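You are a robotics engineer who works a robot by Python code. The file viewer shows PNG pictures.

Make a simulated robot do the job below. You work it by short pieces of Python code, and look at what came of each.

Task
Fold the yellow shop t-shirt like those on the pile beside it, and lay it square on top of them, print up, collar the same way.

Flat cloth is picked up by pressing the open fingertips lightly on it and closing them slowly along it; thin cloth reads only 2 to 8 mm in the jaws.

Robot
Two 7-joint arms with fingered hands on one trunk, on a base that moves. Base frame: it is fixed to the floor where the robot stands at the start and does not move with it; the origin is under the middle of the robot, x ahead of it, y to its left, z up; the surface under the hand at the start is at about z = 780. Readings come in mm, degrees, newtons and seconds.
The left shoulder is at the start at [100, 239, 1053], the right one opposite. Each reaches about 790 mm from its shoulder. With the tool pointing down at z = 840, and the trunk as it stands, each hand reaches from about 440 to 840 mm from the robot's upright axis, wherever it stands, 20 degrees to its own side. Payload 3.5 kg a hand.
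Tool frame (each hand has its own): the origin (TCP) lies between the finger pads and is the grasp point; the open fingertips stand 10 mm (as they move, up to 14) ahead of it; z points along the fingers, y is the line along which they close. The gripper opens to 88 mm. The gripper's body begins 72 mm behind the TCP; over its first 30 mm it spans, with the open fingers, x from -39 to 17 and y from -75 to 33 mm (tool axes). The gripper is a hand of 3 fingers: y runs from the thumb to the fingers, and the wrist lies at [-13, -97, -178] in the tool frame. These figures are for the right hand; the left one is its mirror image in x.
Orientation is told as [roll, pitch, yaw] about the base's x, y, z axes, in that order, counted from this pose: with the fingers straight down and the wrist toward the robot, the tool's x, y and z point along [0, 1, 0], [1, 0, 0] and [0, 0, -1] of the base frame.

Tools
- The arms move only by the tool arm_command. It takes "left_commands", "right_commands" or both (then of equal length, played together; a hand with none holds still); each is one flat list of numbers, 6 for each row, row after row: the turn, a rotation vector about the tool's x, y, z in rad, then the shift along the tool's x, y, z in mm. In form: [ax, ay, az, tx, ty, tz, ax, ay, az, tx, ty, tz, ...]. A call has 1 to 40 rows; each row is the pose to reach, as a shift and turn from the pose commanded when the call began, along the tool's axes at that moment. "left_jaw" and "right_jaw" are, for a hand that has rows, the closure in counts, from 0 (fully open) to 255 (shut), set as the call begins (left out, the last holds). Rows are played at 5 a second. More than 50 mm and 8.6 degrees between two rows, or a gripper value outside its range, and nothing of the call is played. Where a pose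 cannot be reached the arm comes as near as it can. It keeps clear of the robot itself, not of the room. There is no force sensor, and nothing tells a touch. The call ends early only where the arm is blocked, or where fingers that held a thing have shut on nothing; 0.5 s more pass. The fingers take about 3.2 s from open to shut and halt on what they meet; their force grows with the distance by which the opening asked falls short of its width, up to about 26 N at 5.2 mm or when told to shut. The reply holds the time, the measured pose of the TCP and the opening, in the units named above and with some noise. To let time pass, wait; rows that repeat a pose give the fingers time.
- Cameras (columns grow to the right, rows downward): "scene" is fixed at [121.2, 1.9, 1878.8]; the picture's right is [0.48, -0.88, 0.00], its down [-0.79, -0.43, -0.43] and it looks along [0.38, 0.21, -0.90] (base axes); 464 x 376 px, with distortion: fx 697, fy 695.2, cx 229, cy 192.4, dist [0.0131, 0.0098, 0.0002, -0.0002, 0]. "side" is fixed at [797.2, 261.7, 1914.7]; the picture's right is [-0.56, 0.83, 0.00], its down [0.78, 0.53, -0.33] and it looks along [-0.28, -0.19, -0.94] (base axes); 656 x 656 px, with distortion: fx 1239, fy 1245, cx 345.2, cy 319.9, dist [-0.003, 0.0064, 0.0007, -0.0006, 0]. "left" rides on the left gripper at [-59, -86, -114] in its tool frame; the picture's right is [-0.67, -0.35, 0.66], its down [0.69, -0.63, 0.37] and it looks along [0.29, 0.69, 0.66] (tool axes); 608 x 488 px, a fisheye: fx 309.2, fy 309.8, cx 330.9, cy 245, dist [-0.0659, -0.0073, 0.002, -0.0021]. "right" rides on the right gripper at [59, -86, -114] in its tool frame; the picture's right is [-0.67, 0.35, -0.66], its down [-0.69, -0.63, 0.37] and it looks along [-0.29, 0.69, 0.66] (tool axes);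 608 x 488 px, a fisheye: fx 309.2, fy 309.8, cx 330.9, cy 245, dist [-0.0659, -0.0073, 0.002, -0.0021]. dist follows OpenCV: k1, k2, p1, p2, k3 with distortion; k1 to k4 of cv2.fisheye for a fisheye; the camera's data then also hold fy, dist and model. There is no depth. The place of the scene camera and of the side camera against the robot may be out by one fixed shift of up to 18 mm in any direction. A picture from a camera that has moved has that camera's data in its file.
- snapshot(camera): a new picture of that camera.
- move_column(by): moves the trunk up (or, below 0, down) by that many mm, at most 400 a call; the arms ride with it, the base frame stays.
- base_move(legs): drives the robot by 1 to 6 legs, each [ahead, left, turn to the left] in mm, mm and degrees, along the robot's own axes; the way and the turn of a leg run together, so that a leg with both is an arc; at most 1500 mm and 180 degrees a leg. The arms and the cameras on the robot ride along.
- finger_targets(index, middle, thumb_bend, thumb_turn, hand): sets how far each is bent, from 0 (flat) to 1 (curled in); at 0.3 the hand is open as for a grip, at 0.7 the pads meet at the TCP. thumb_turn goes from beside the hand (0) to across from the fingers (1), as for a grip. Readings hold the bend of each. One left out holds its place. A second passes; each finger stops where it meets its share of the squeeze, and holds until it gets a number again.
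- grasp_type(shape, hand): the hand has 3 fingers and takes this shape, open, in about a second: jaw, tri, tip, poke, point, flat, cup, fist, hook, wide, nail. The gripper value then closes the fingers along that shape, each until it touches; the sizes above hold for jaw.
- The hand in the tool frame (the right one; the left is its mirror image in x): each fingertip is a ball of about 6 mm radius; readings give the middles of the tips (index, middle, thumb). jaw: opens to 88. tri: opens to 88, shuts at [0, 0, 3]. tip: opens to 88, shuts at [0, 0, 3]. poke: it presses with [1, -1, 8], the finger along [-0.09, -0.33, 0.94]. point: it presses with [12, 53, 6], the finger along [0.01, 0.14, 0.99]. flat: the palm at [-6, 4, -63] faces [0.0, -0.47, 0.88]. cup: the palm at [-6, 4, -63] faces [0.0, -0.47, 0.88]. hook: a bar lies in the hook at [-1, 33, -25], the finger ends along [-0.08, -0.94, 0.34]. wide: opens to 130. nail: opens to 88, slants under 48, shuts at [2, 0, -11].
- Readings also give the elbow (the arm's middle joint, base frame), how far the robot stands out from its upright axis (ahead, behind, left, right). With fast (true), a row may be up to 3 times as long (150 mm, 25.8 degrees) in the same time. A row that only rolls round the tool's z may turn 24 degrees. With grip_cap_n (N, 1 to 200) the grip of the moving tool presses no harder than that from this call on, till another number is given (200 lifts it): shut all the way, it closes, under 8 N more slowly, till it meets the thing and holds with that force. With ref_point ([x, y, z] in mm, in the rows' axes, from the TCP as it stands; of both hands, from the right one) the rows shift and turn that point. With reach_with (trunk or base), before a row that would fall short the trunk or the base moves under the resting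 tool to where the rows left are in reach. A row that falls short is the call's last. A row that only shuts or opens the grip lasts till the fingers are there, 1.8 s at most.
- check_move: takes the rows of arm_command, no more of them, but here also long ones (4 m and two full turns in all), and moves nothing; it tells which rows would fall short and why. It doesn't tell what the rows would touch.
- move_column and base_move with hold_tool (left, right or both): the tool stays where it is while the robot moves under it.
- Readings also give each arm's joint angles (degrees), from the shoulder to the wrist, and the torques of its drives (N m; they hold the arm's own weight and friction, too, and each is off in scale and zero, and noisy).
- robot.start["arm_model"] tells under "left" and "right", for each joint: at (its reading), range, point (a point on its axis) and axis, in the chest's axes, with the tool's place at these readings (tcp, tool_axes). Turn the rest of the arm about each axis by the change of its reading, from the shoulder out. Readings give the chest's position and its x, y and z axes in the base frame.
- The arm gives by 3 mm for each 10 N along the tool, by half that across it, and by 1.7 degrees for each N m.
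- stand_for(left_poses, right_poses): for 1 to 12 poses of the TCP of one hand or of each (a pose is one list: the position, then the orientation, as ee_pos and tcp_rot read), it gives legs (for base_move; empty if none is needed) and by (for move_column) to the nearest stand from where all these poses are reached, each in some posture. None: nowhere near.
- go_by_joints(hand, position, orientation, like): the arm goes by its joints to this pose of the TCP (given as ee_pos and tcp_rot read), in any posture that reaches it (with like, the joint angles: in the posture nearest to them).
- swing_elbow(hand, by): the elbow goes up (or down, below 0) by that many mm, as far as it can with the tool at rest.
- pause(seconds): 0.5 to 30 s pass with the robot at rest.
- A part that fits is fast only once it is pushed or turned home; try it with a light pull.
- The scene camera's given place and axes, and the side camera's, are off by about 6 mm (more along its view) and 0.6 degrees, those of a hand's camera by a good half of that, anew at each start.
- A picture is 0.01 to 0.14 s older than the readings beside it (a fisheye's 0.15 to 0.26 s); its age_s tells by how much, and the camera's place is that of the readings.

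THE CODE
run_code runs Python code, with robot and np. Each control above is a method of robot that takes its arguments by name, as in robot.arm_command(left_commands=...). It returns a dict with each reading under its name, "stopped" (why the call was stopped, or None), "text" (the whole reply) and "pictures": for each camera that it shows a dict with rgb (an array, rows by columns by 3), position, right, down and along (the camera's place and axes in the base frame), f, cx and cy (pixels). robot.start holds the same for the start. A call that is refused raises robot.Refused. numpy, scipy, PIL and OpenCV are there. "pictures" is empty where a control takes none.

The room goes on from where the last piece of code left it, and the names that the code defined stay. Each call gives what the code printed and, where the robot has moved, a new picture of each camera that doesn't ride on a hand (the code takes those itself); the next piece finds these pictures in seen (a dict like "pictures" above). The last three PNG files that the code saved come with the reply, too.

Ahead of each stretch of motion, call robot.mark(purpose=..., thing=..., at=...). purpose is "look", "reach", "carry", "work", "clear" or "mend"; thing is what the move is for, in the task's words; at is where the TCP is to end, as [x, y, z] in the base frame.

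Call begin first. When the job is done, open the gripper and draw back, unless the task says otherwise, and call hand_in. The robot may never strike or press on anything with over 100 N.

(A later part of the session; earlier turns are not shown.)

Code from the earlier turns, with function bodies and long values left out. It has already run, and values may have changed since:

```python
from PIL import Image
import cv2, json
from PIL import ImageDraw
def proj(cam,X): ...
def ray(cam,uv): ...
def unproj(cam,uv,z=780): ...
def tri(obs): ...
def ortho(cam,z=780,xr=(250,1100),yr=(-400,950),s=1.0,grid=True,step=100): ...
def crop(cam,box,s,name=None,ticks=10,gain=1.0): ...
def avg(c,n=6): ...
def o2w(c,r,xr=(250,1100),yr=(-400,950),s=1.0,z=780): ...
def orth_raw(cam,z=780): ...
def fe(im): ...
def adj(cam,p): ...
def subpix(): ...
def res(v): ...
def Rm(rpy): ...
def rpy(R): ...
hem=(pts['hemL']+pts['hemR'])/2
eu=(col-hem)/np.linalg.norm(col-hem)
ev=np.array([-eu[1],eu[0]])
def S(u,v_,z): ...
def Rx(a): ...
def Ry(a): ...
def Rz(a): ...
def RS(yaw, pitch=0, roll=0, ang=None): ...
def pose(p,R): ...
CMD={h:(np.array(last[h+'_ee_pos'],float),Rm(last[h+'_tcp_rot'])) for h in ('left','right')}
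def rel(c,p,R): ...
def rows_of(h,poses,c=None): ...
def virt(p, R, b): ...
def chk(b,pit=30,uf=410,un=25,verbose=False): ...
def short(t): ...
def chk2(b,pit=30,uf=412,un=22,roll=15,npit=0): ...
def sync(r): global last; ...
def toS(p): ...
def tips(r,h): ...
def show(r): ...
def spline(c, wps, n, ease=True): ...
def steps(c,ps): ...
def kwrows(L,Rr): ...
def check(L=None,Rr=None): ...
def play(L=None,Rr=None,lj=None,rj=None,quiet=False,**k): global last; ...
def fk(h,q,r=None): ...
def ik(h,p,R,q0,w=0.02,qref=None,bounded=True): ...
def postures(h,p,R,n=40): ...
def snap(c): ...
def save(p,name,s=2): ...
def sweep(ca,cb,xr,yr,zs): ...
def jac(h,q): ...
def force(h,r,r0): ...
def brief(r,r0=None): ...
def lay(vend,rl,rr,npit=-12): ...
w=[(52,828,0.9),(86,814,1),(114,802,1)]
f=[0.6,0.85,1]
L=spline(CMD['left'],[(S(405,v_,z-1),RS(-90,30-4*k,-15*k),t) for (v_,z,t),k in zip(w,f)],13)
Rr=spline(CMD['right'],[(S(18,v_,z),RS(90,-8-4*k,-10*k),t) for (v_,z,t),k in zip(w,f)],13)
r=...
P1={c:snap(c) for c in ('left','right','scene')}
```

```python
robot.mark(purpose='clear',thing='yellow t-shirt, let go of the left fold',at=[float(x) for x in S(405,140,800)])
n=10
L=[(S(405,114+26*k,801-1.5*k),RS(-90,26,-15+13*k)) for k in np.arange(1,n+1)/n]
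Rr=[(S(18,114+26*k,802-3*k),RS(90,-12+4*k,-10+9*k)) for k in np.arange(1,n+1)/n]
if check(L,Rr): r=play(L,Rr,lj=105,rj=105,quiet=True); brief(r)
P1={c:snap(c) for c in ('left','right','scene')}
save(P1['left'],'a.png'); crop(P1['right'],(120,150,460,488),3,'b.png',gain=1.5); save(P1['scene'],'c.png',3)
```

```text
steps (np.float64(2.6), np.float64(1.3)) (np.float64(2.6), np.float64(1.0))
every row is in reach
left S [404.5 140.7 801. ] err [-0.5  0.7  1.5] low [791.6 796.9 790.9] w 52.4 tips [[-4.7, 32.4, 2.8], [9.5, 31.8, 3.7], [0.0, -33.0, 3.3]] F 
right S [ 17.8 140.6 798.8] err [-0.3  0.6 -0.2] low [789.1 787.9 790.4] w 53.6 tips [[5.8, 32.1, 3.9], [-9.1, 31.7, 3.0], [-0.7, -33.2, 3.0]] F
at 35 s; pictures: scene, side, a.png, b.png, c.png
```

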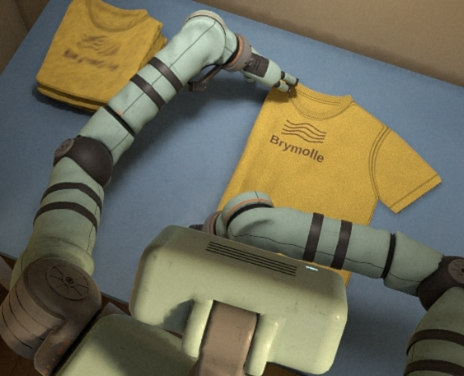

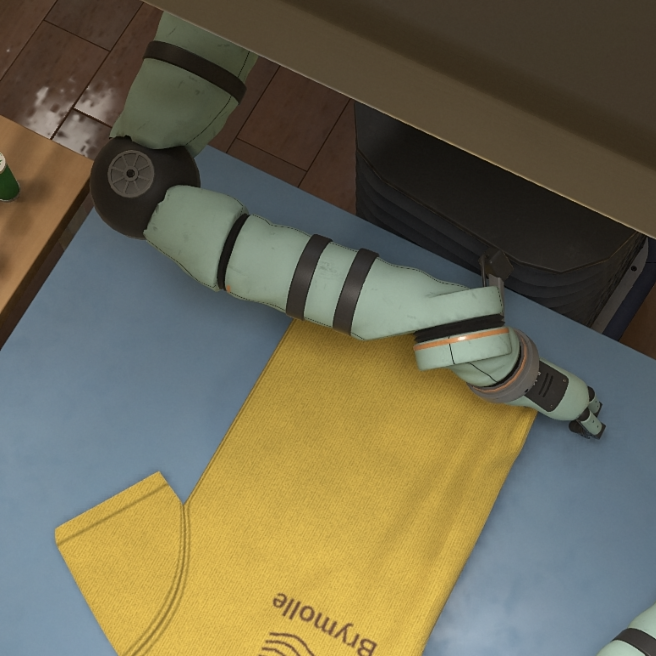

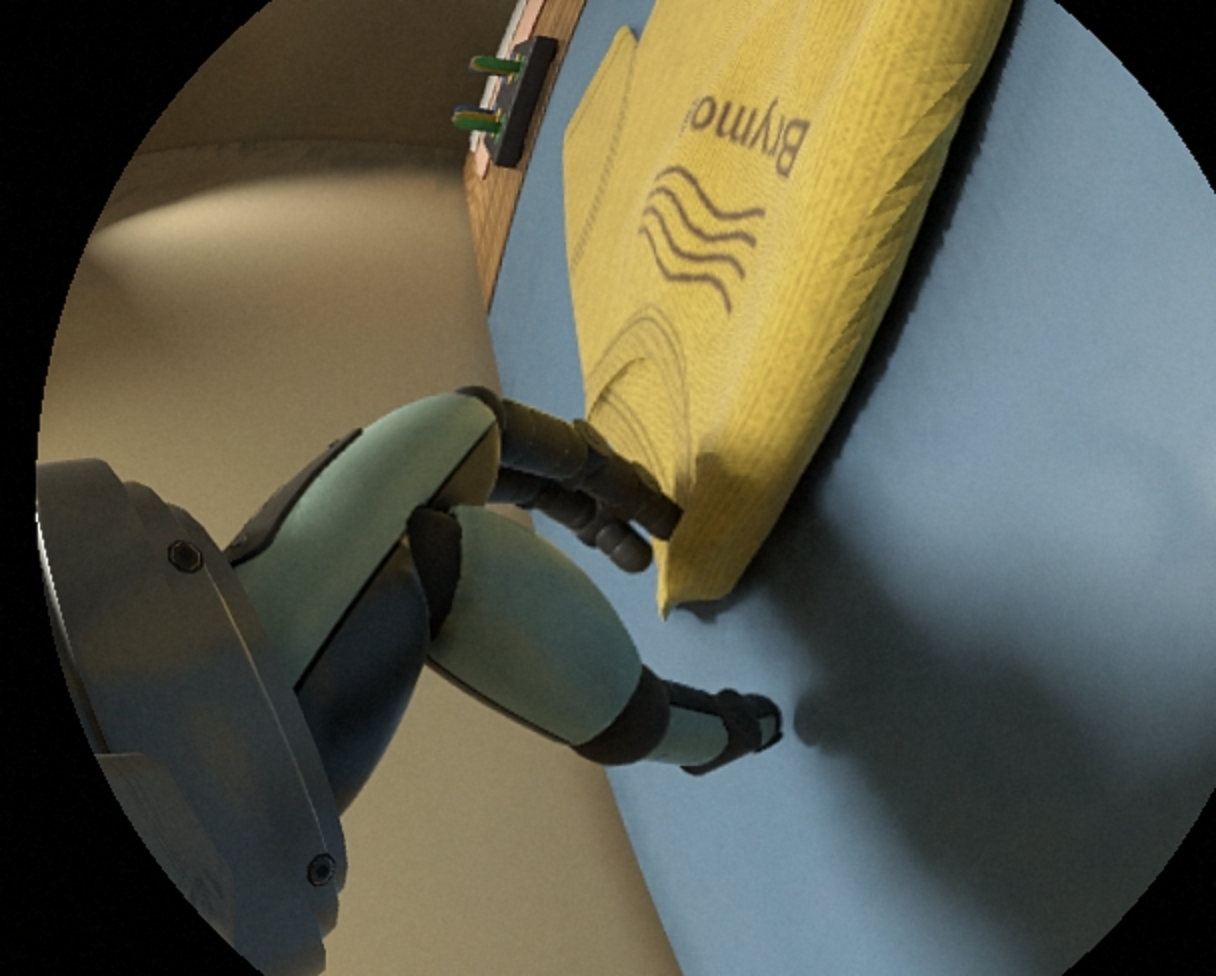

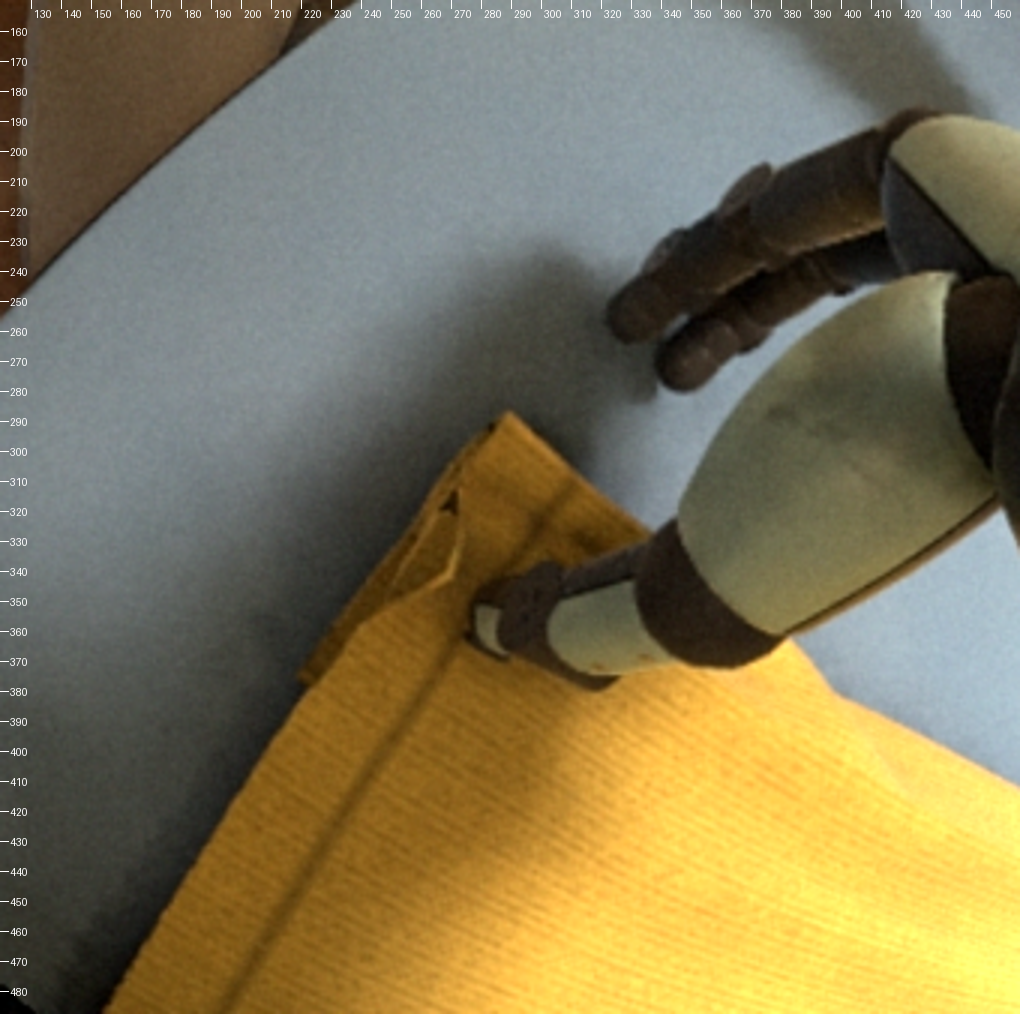

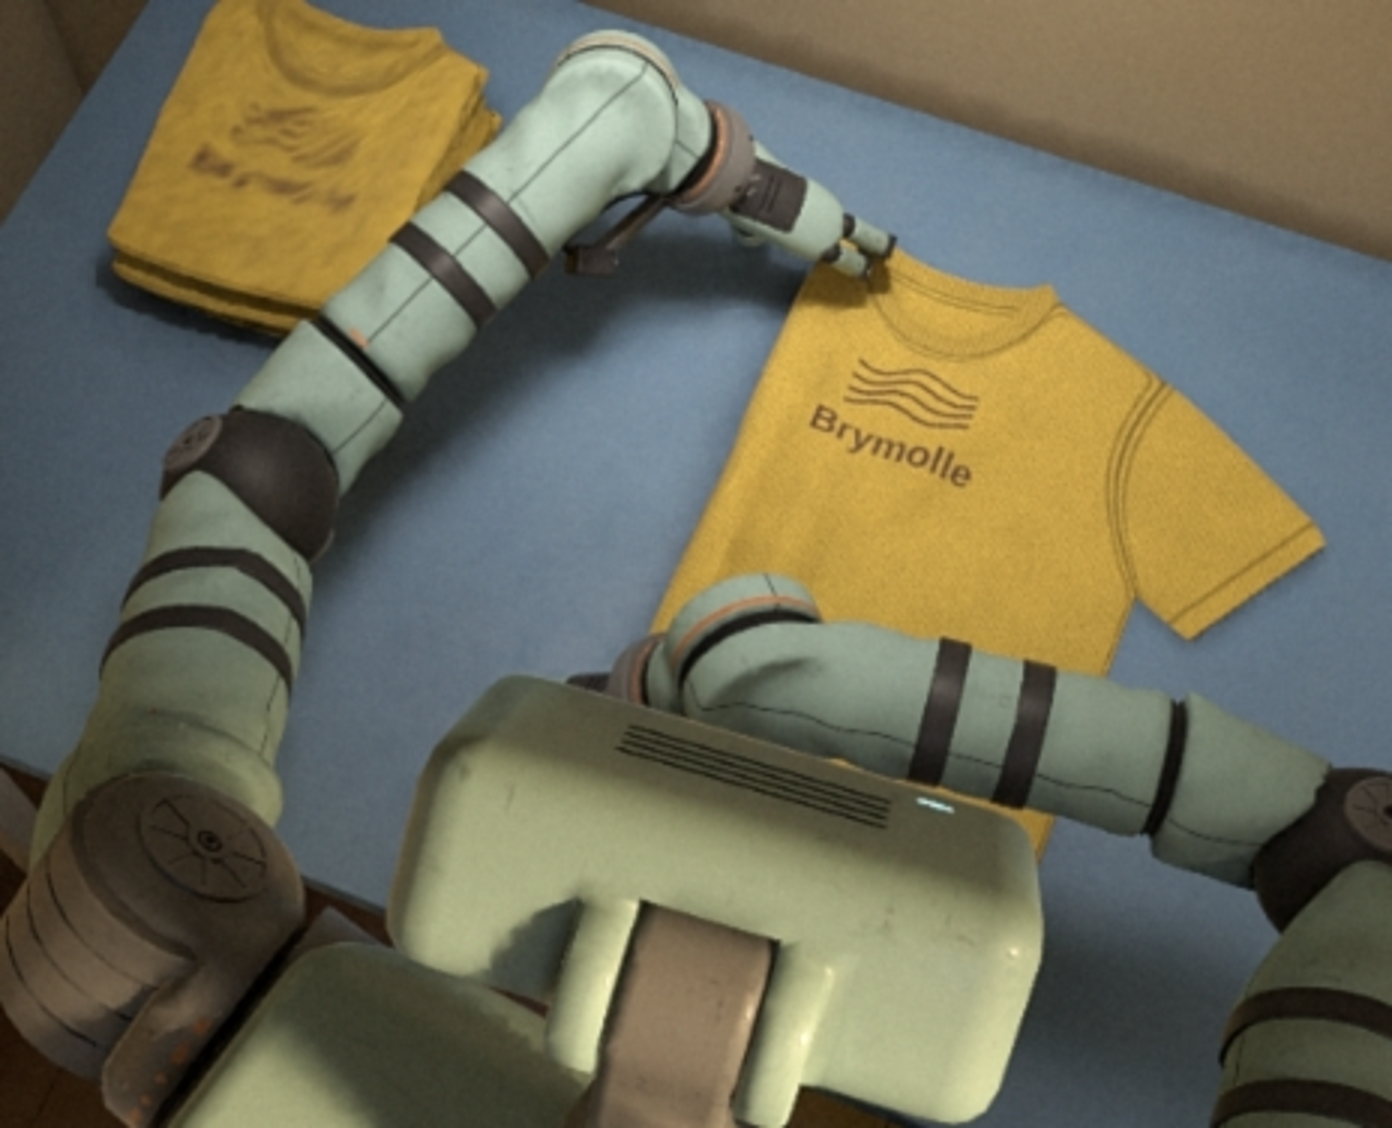

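```python
def orthoS(cam,z=783,ur=(-40,480),vr=(-240,200),s=2,step=20,gain=1.0,fr=None):
    o,a,b=fr or (hem,eu,ev)
    us=np.arange(ur[1],ur[0],-1/s); vs=np.arange(vr[1],vr[0],-1/s); U,V=np.meshgrid(us,vs,indexing='ij')
    X=np.stack([o[0]+U*a[0]+V*b[0],o[1]+U*a[1]+V*b[1],np.full_like(U,z)],-1)
    uv=proj(cam,X).astype(np.float32)
    im=Image.fromarray(cv2.remap(np.clip(cam['rgb']*float(gain),0,255).astype(np.uint8),uv[...,0],uv[...,1],cv2.INTER_CUBIC)); d=ImageDraw.Draw(im,'RGBA')
    for x in range(int(np.ceil(ur[0]/step))*step,ur[1],step):
        r_=(ur[1]-x)*s; d.line([(0,r_),(im.size[0],r_)],fill=(255,255,255,90 if x%100==0 else 35)); d.text((2,r_),str(x),fill='white')
    for y in range(int(np.ceil(vr[0]/step))*step,vr[1],step):
        c=(vr[1]-y)*s; d.line([(c,0),(c,im.size[1])],fill=(255,255,255,90 if y%100==0 else 35)); d.text((c+2,2),str(y),fill='white')
    return im
def side_by(ims,name):
    im=Image.new('RGB',(sum(i.size[0] for i in ims),max(i.size[1] for i in ims))); x=0
    for i in ims: im.paste(i,(x,0)); x+=i.size[0]
    im.save(name)
P1['side']=snap('side')
side_by([orthoS(P1['scene']),orthoS(P1['side'])],'a.png')
side_by([orthoS(P1['left'],z=786,ur=(250,480),vr=(-40,200),s=3),orthoS(P1['right'],z=786,ur=(-40,190),vr=(-40,200),s=3,gain=1.5)],'b.png')
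```

```text
at 35 s; pictures: a.png, b.png
```

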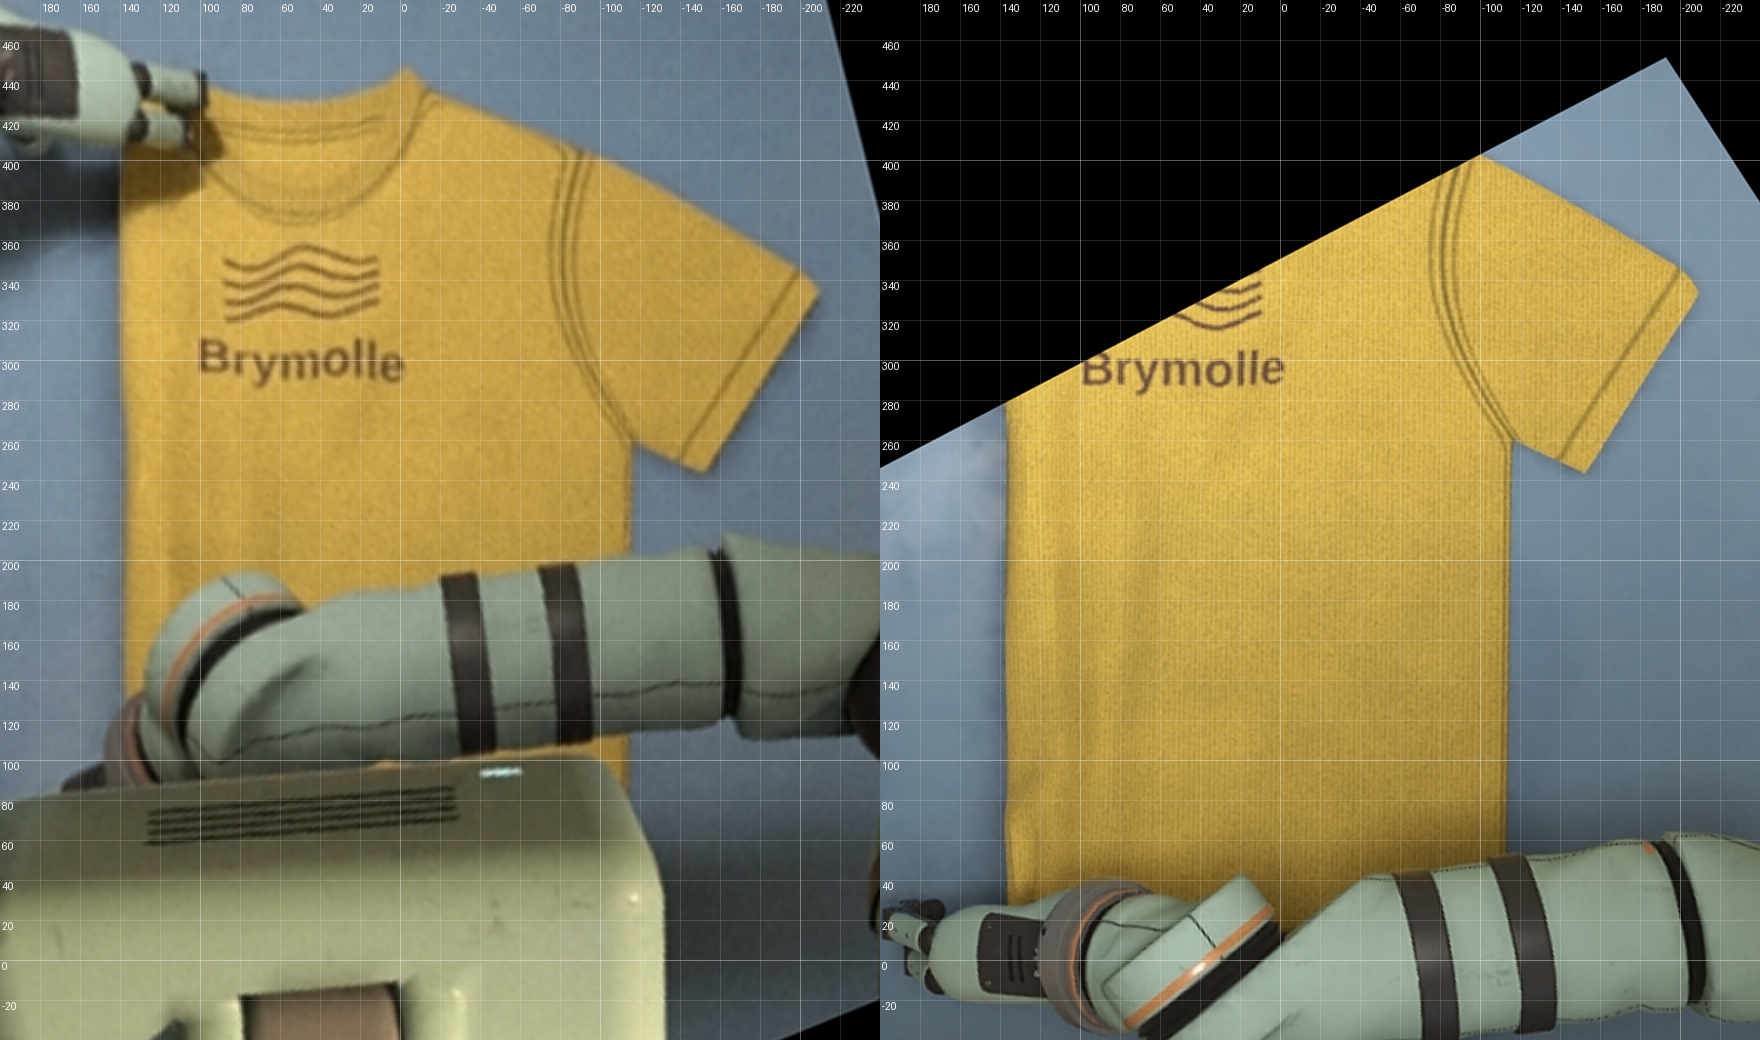

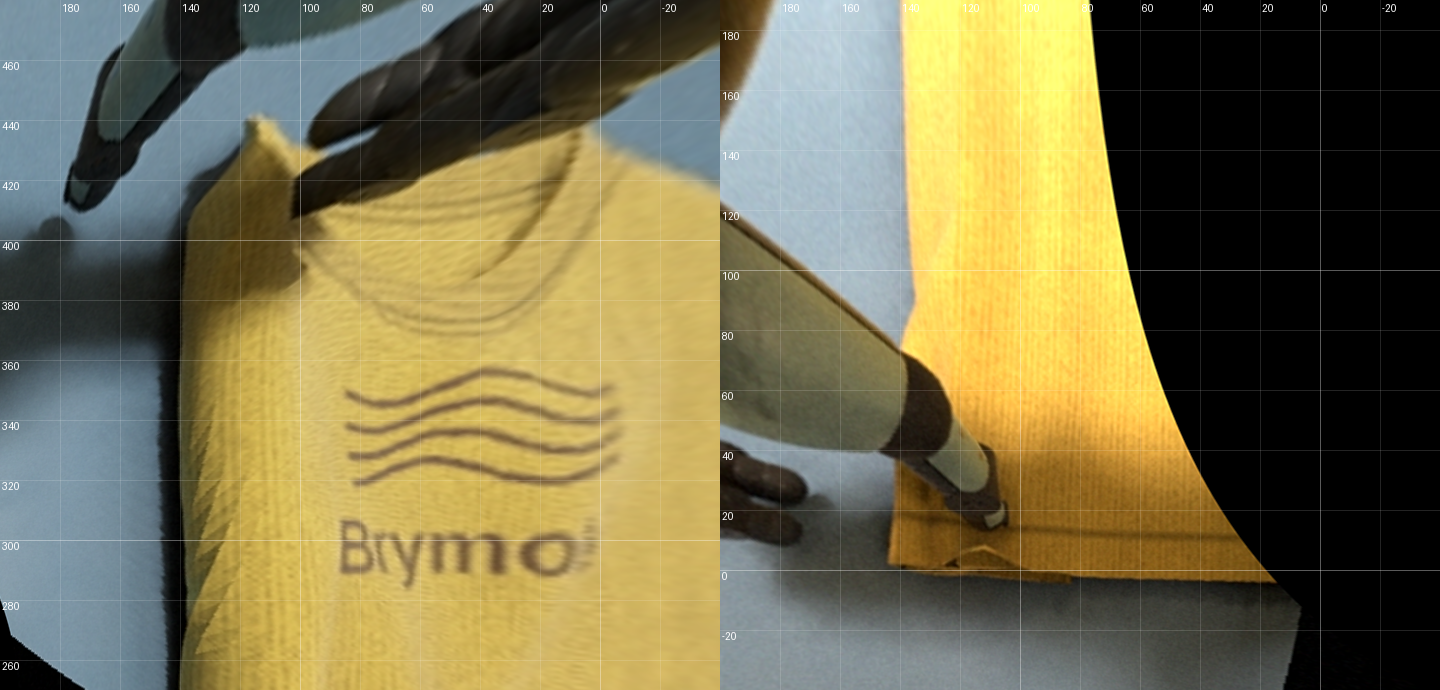

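```python
uL,uR=401,16
RL=RS(-90,30,-3); RR=RS(90,-6,1.5)
def both(w,n):
    # w: (v,z,left pitch,left roll,right pitch,right roll,time)
    return (spline(CMD['left'],[(S(uL,a[0],a[1]-1.5),RS(-90,a[2],a[3]),a[6]) for a in w],n),
            spline(CMD['right'],[(S(uR,a[0],a[1]),RS(90,a[4],a[5]),a[6]) for a in w],n))
w=[(140,830,28,-2,-8,0,1),(-39,825,30,-3,-6,1.5,2),(-39,792,30,-3,-6,1.5,1),(-17,792,30,-3,-6,1.5,1),(50,870,30,0,-8,0,1),(150,955,30,0,-8,0,1),(85,898,30,5,-8,8,1),(35,829,30,12,-8,18,1),(-17,803,30,15,-8,22,1),(-43,800,30,0,-8,2,1)]
check(*both(w,40))
```

```text
steps (np.float64(59.4), np.float64(3.2)) (np.float64(59.4), np.float64(4.3))
every row is in reach
at 35 s; pictures: scene, side
```

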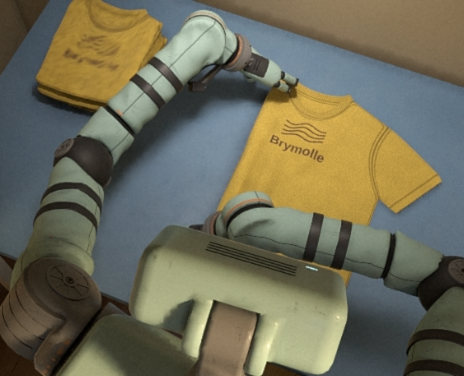

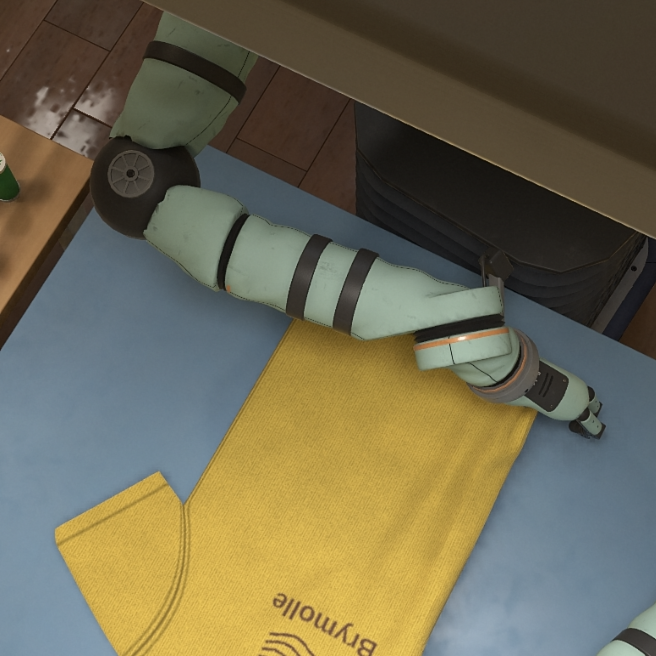

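```python
robot.mark(purpose='reach',thing='yellow t-shirt, right fold line at shoulder and hem',at=[float(x) for x in S(uL,-39,790)])
uL=400
L,Rr=both([(143,818,27,-2,-8,0,0.8),(110,838,28,-2,-8,0,0.7),(0,830,30,-3,-6,1.5,1.5),(-39,802,30,-3,-6,1.5,1)],17)
if check(L,Rr): r0=play(L,Rr,quiet=True); brief(r0)
P1={c:snap(c) for c in ('left','right','scene','side')}
side_by([orthoS(P1['scene']),orthoS(P1['side'])],'a.png')
side_by([orthoS(P1['left'],z=783,ur=(250,480),vr=(-140,100),s=3),orthoS(P1['right'],z=783,ur=(-40,190),vr=(-100,160),s=3,gain=1.5)],'b.png')
save(P1['left'],'c.png')
```

```text
steps (np.float64(24.7), np.float64(0.4)) (np.float64(24.7), np.float64(0.5))
every row is in reach
left S [399.2 -39.4 801.7] err [-0.8 -0.5  1.2] low [792.6 798.9 791.1] w 52.4 tips [[-4.7, 32.4, 2.8], [9.5, 31.8, 3.7], [0.0, -33.0, 3.3]] F 
right S [ 16.2 -39.9 801.9] err [ 0.3 -0.9 -0.1] low [793.4 792.7 792. ] w 53.6 tips [[5.8, 32.1, 3.9], [-9.1, 31.7, 3.0], [-0.7, -33.2, 3.0]] F
at 39 s; pictures: scene, side, a.png, b.png, c.png
```

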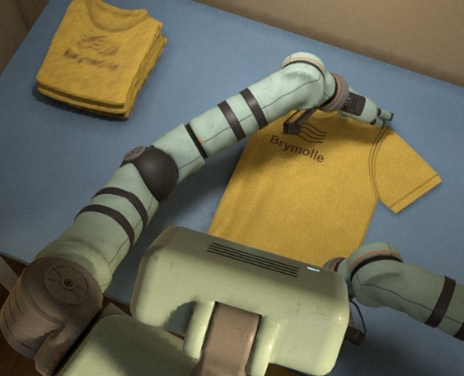

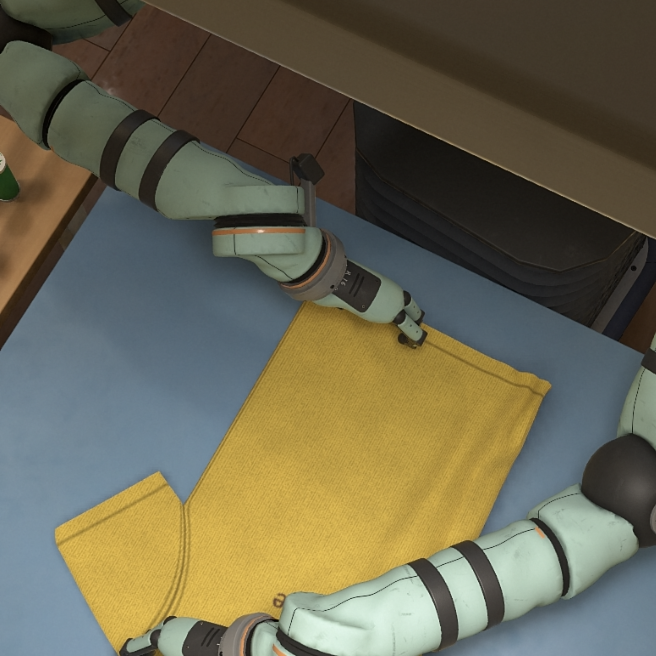

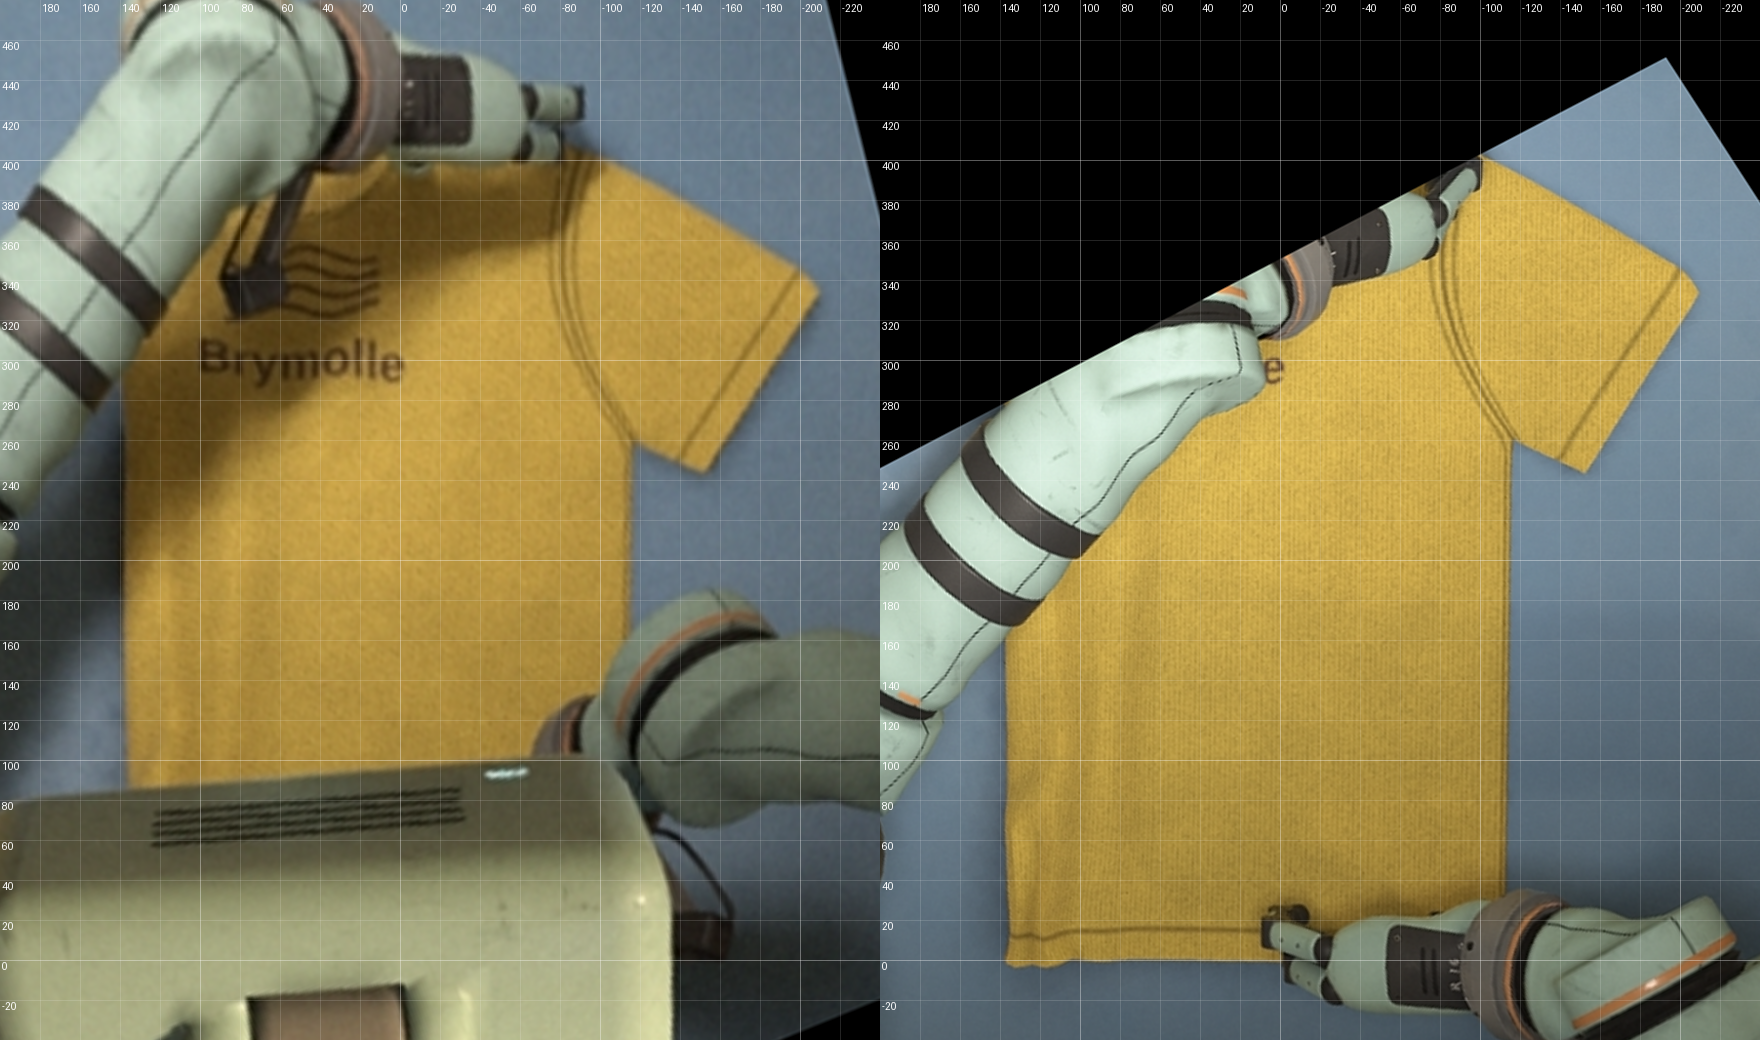

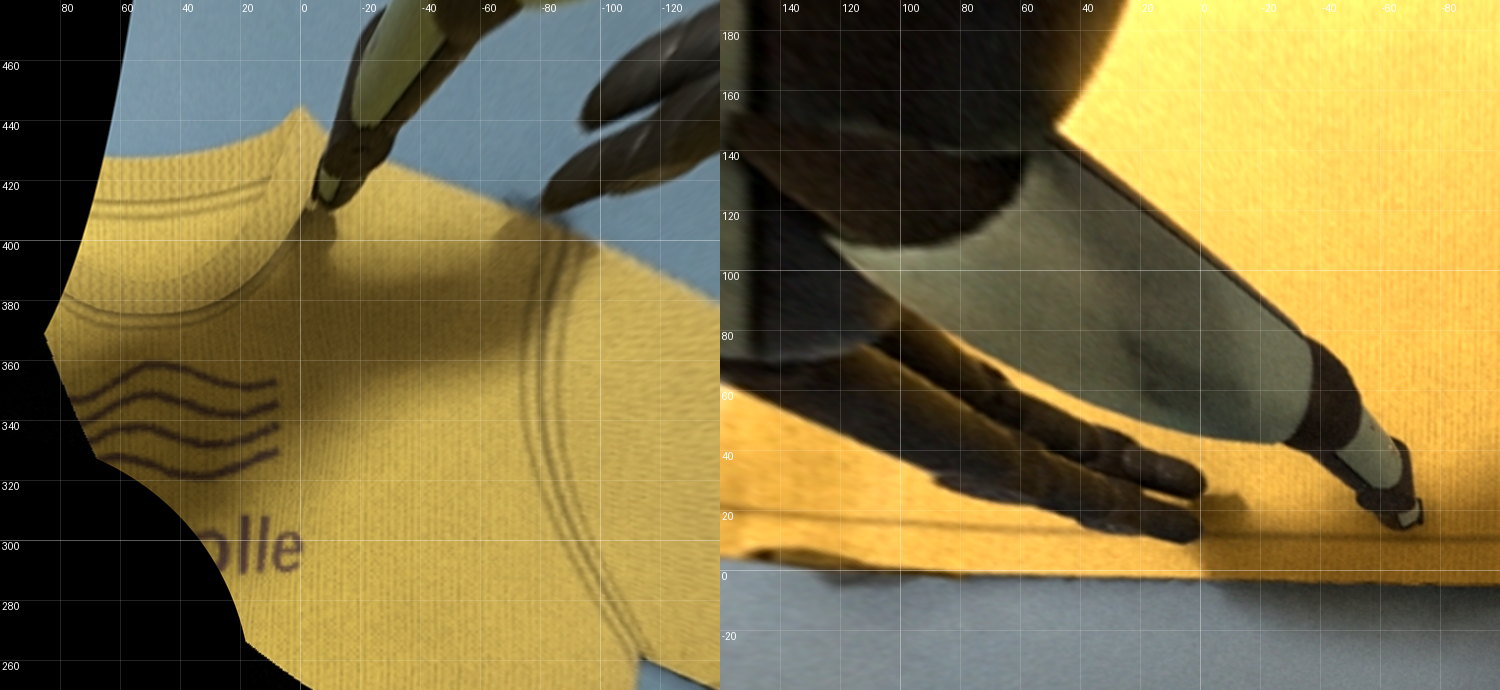

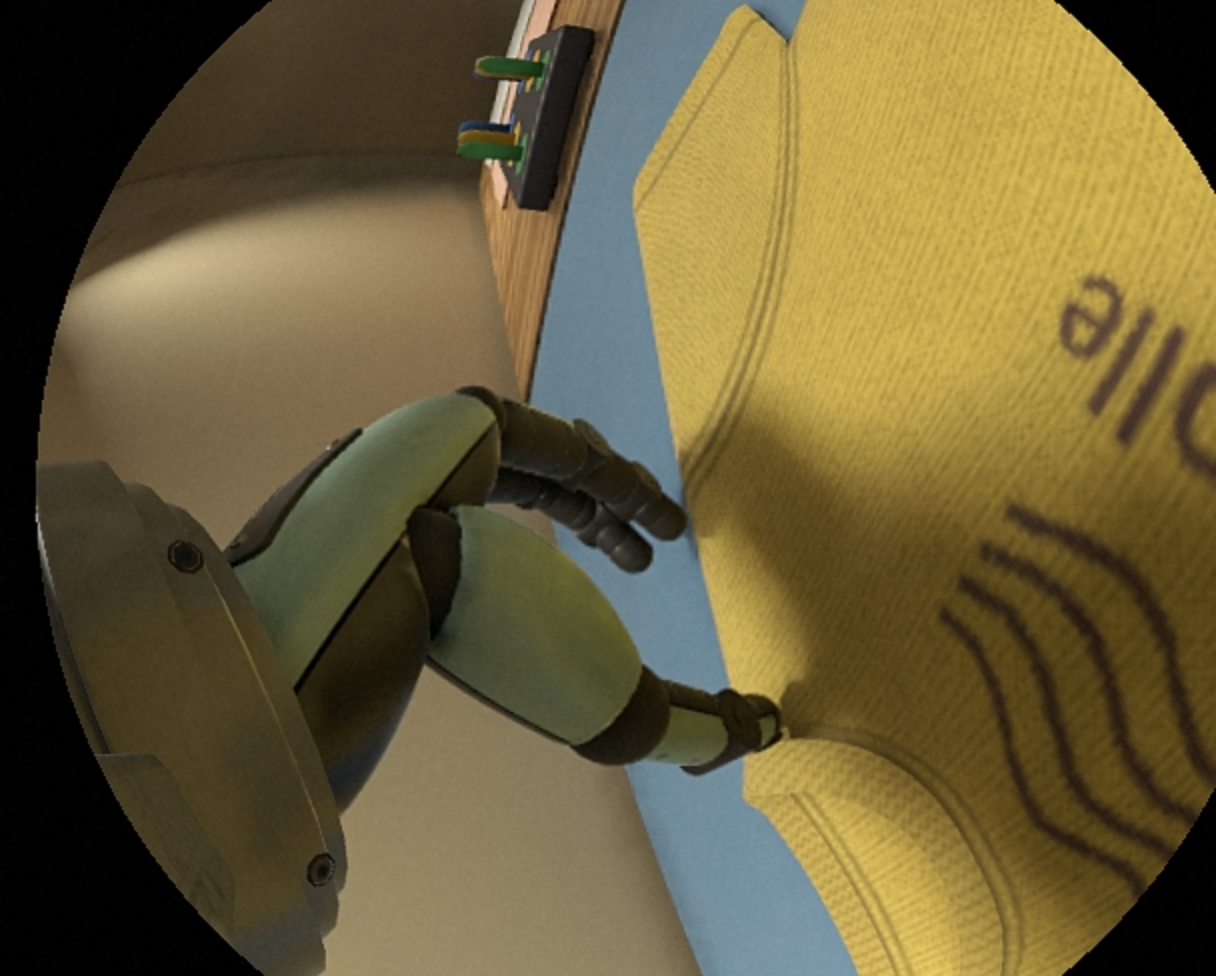

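```python
RL=RS(-90,30,-2.5); RR=RS(90,-6,1.2); uL=399; uR=18
r=play([(S(uL,-39.5,z),RL) for z in (796,792,789.8,788.7)],[(S(uR,-39.5,z),RR) for z in (798,794,792,790.8)],quiet=True); brief(r,r0)
Fl,Fr=force('left',r,r0)[2],force('right',r,r0)[2]
robot.mark(purpose='reach',thing='yellow t-shirt, pinch the right fold line',at=[float(x) for x in S(uL,-17,789)])
if Fl>1.5 and Fr>1.5:
    sh=list(np.linspace(0,22,10)[1:])+[22]
    r=play([(S(uL,-39.5+s,789),RL) for s in sh],[(S(uR,-39.5+s,791),RR) for s in sh],lj=255,rj=255,quiet=True); brief(r,r0)
P1={c:snap(c) for c in ('left','right')}
crop(P1['left'],(230,130,520,420),4,'a.png',gain=1.2); crop(P1['right'],(150,150,440,450),4,'b.png',gain=1.6)
```

```text
left S [397.5 -39.1 791.7] err [-1.5  0.2  3. ] low [782.2 788.6 782.2] w 52.2 tips [[-4.7, 32.4, 2.8], [9.5, 31.8, 3.7], [1.4, -31.6, 3.4]] F [-1.   0.5  3.9]
right S [ 17.5 -40.3 792.2] err [-0.4 -0.8  1.4] low [783.7 783.  782.3] w 53.6 tips [[5.8, 32.1, 3.9], [-9.1, 31.7, 3.0], [-0.7, -33.2, 3.0]] F [0.3 0.6 2.6]
left S [397.3 -18.8 793.4] err [-1.6 -1.5  4.4] low [781.4 789.7 782.5] w 0.0 tips [[-5.6, 5.7, 4.0], [10.4, 0.0, 3.4], [-0.4, -10.6, 4.9]] F [ 0.2 -2.2  6.6]
right S [ 17.7 -18.6 792.4] err [-0.1 -1.2  1.4] low [783.9 782.2 782.7] w 0.0 tips [[5.5, 1.6, 3.1], [-8.7, 2.9, 3.4], [-0.1, -12.8, 3.4]] F [0.4 0.4 4.5]
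at 44 s; pictures: scene, side, a.png, b.png
```

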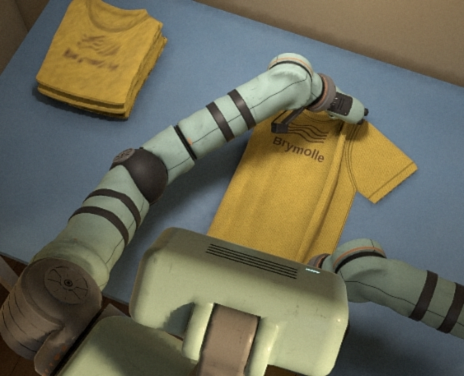

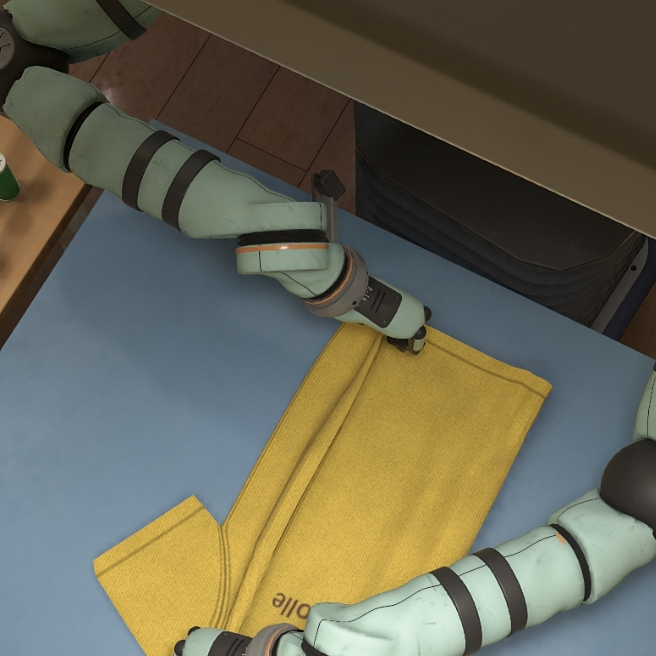

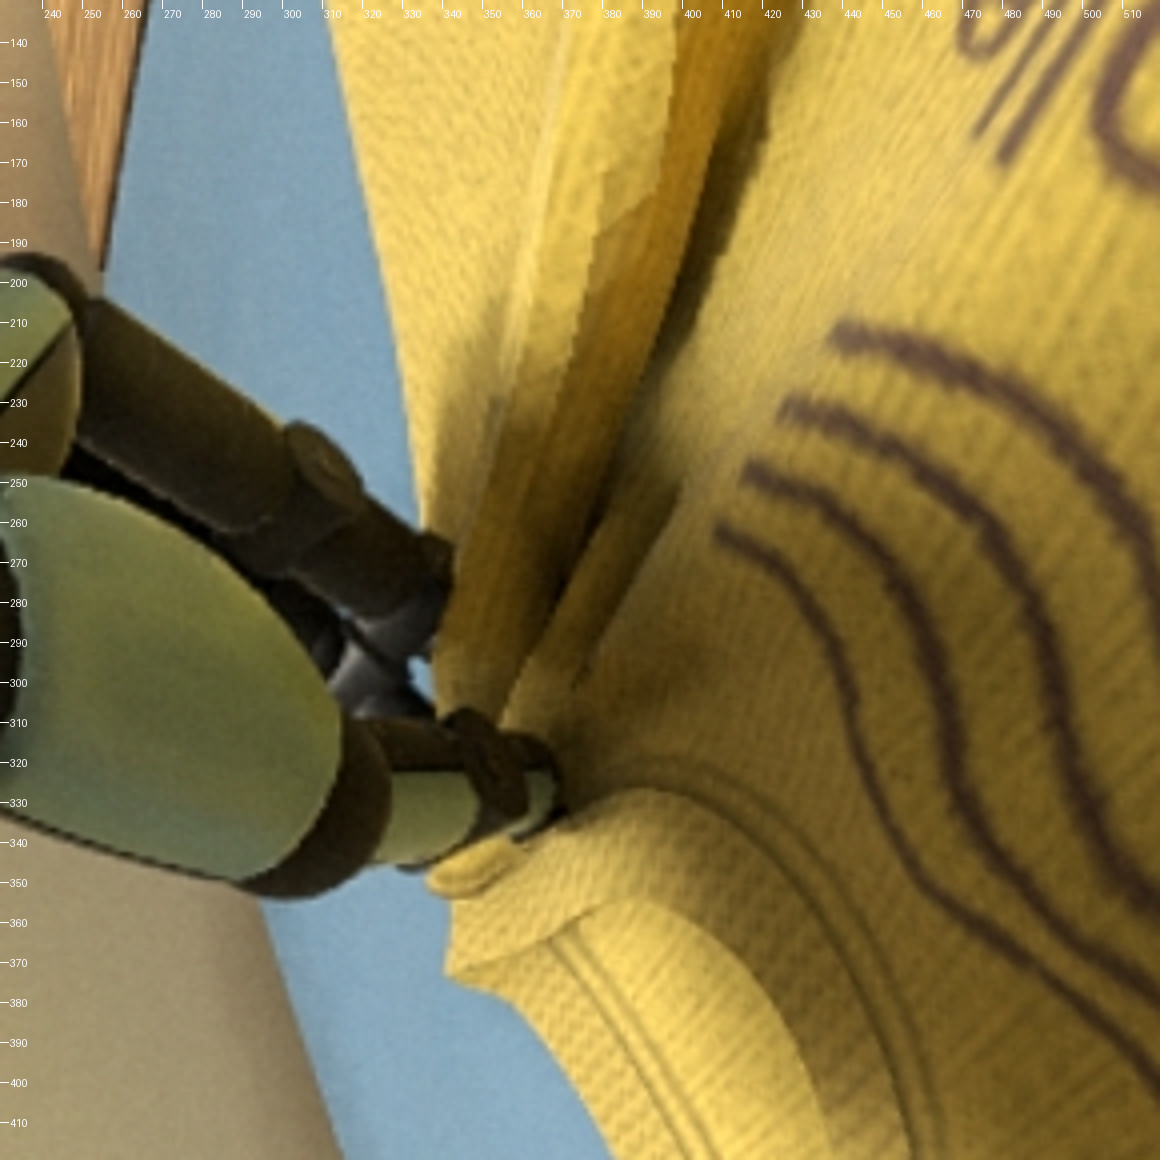

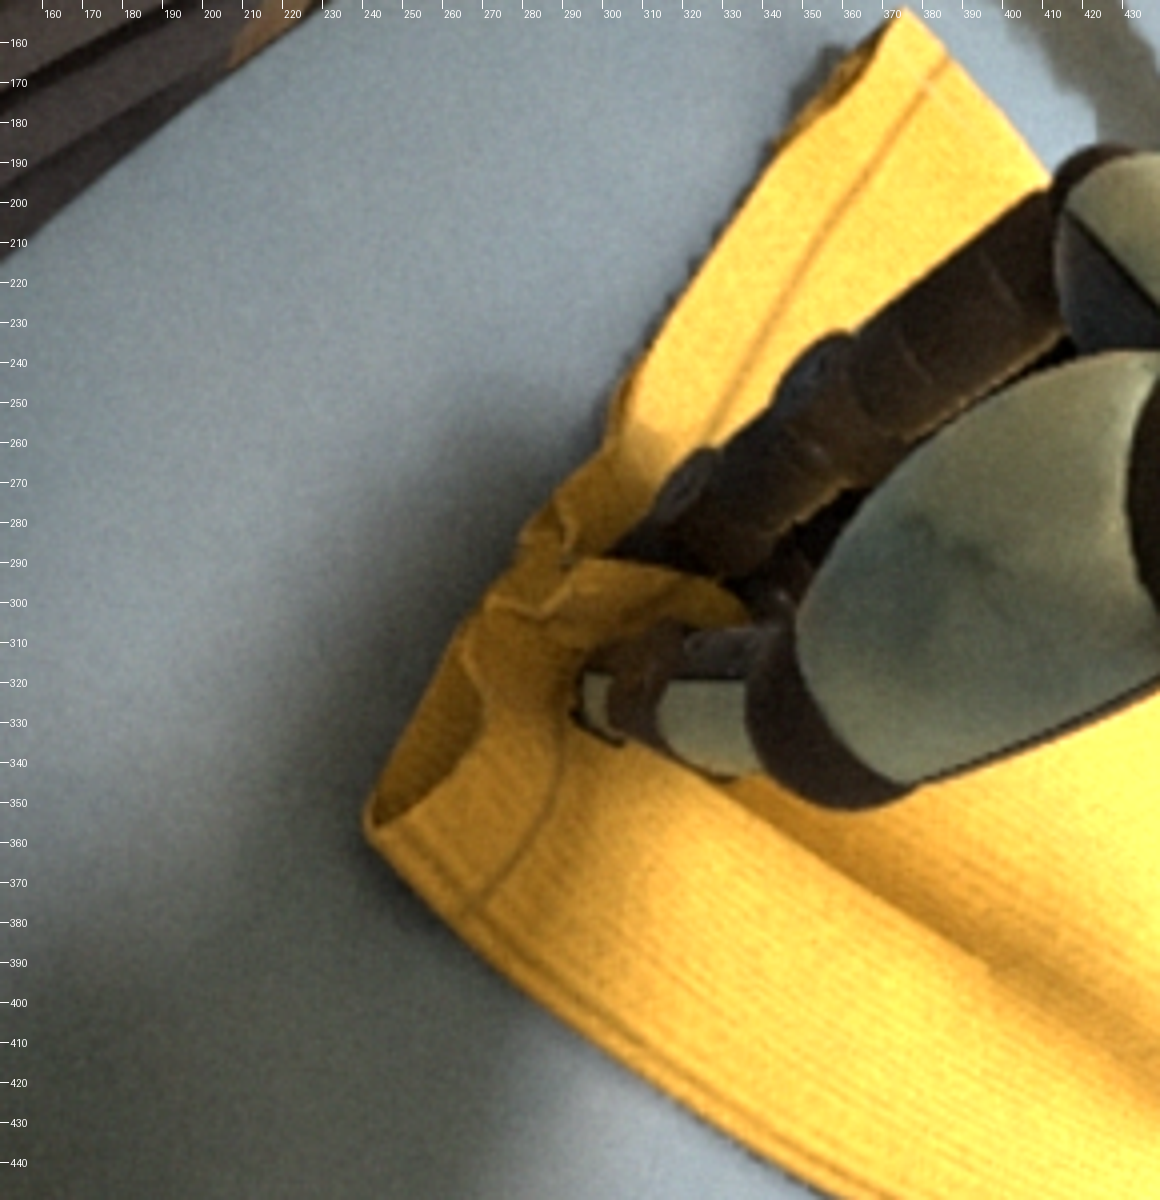

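```python
robot.mark(purpose='work',thing='yellow t-shirt, lift the right fold line so the side hangs',at=[float(x) for x in S(uL,35,856)])
uL=400; uR=17
L,Rr=both([(-11,806,30,-2.5,-6,1,1),(35,856,30,0,-7,0,2)],9)
if check(L,Rr): r=play(L,Rr,quiet=True); brief(r)
P1={c:snap(c) for c in ('left','right')}
save(P1['left'],'a.png'); crop(P1['right'],(100,100,460,488),3,'b.png',gain=1.6)
```

```text
steps (np.float64(14.1), np.float64(0.5)) (np.float64(14.2), np.float64(0.3))
every row is in reach
left S [398.9  35.6 856.3] err [-1.2  0.4  1.8] low [844.3 852.1 847.8] w 0.0 tips [[-5.2, 4.2, 3.9], [10.4, -1.0, 4.0], [0.7, -10.3, 3.3]] F 
right S [ 16.7  35.4 855.8] err [-0.4  0.3 -0.2] low [847.4 846.9 846.5] w 0.0 tips [[5.5, 1.6, 3.1], [-10.2, 0.1, 1.7], [0.4, -10.3, 3.4]] F
at 47 s; pictures: scene, side, a.png, b.png
```

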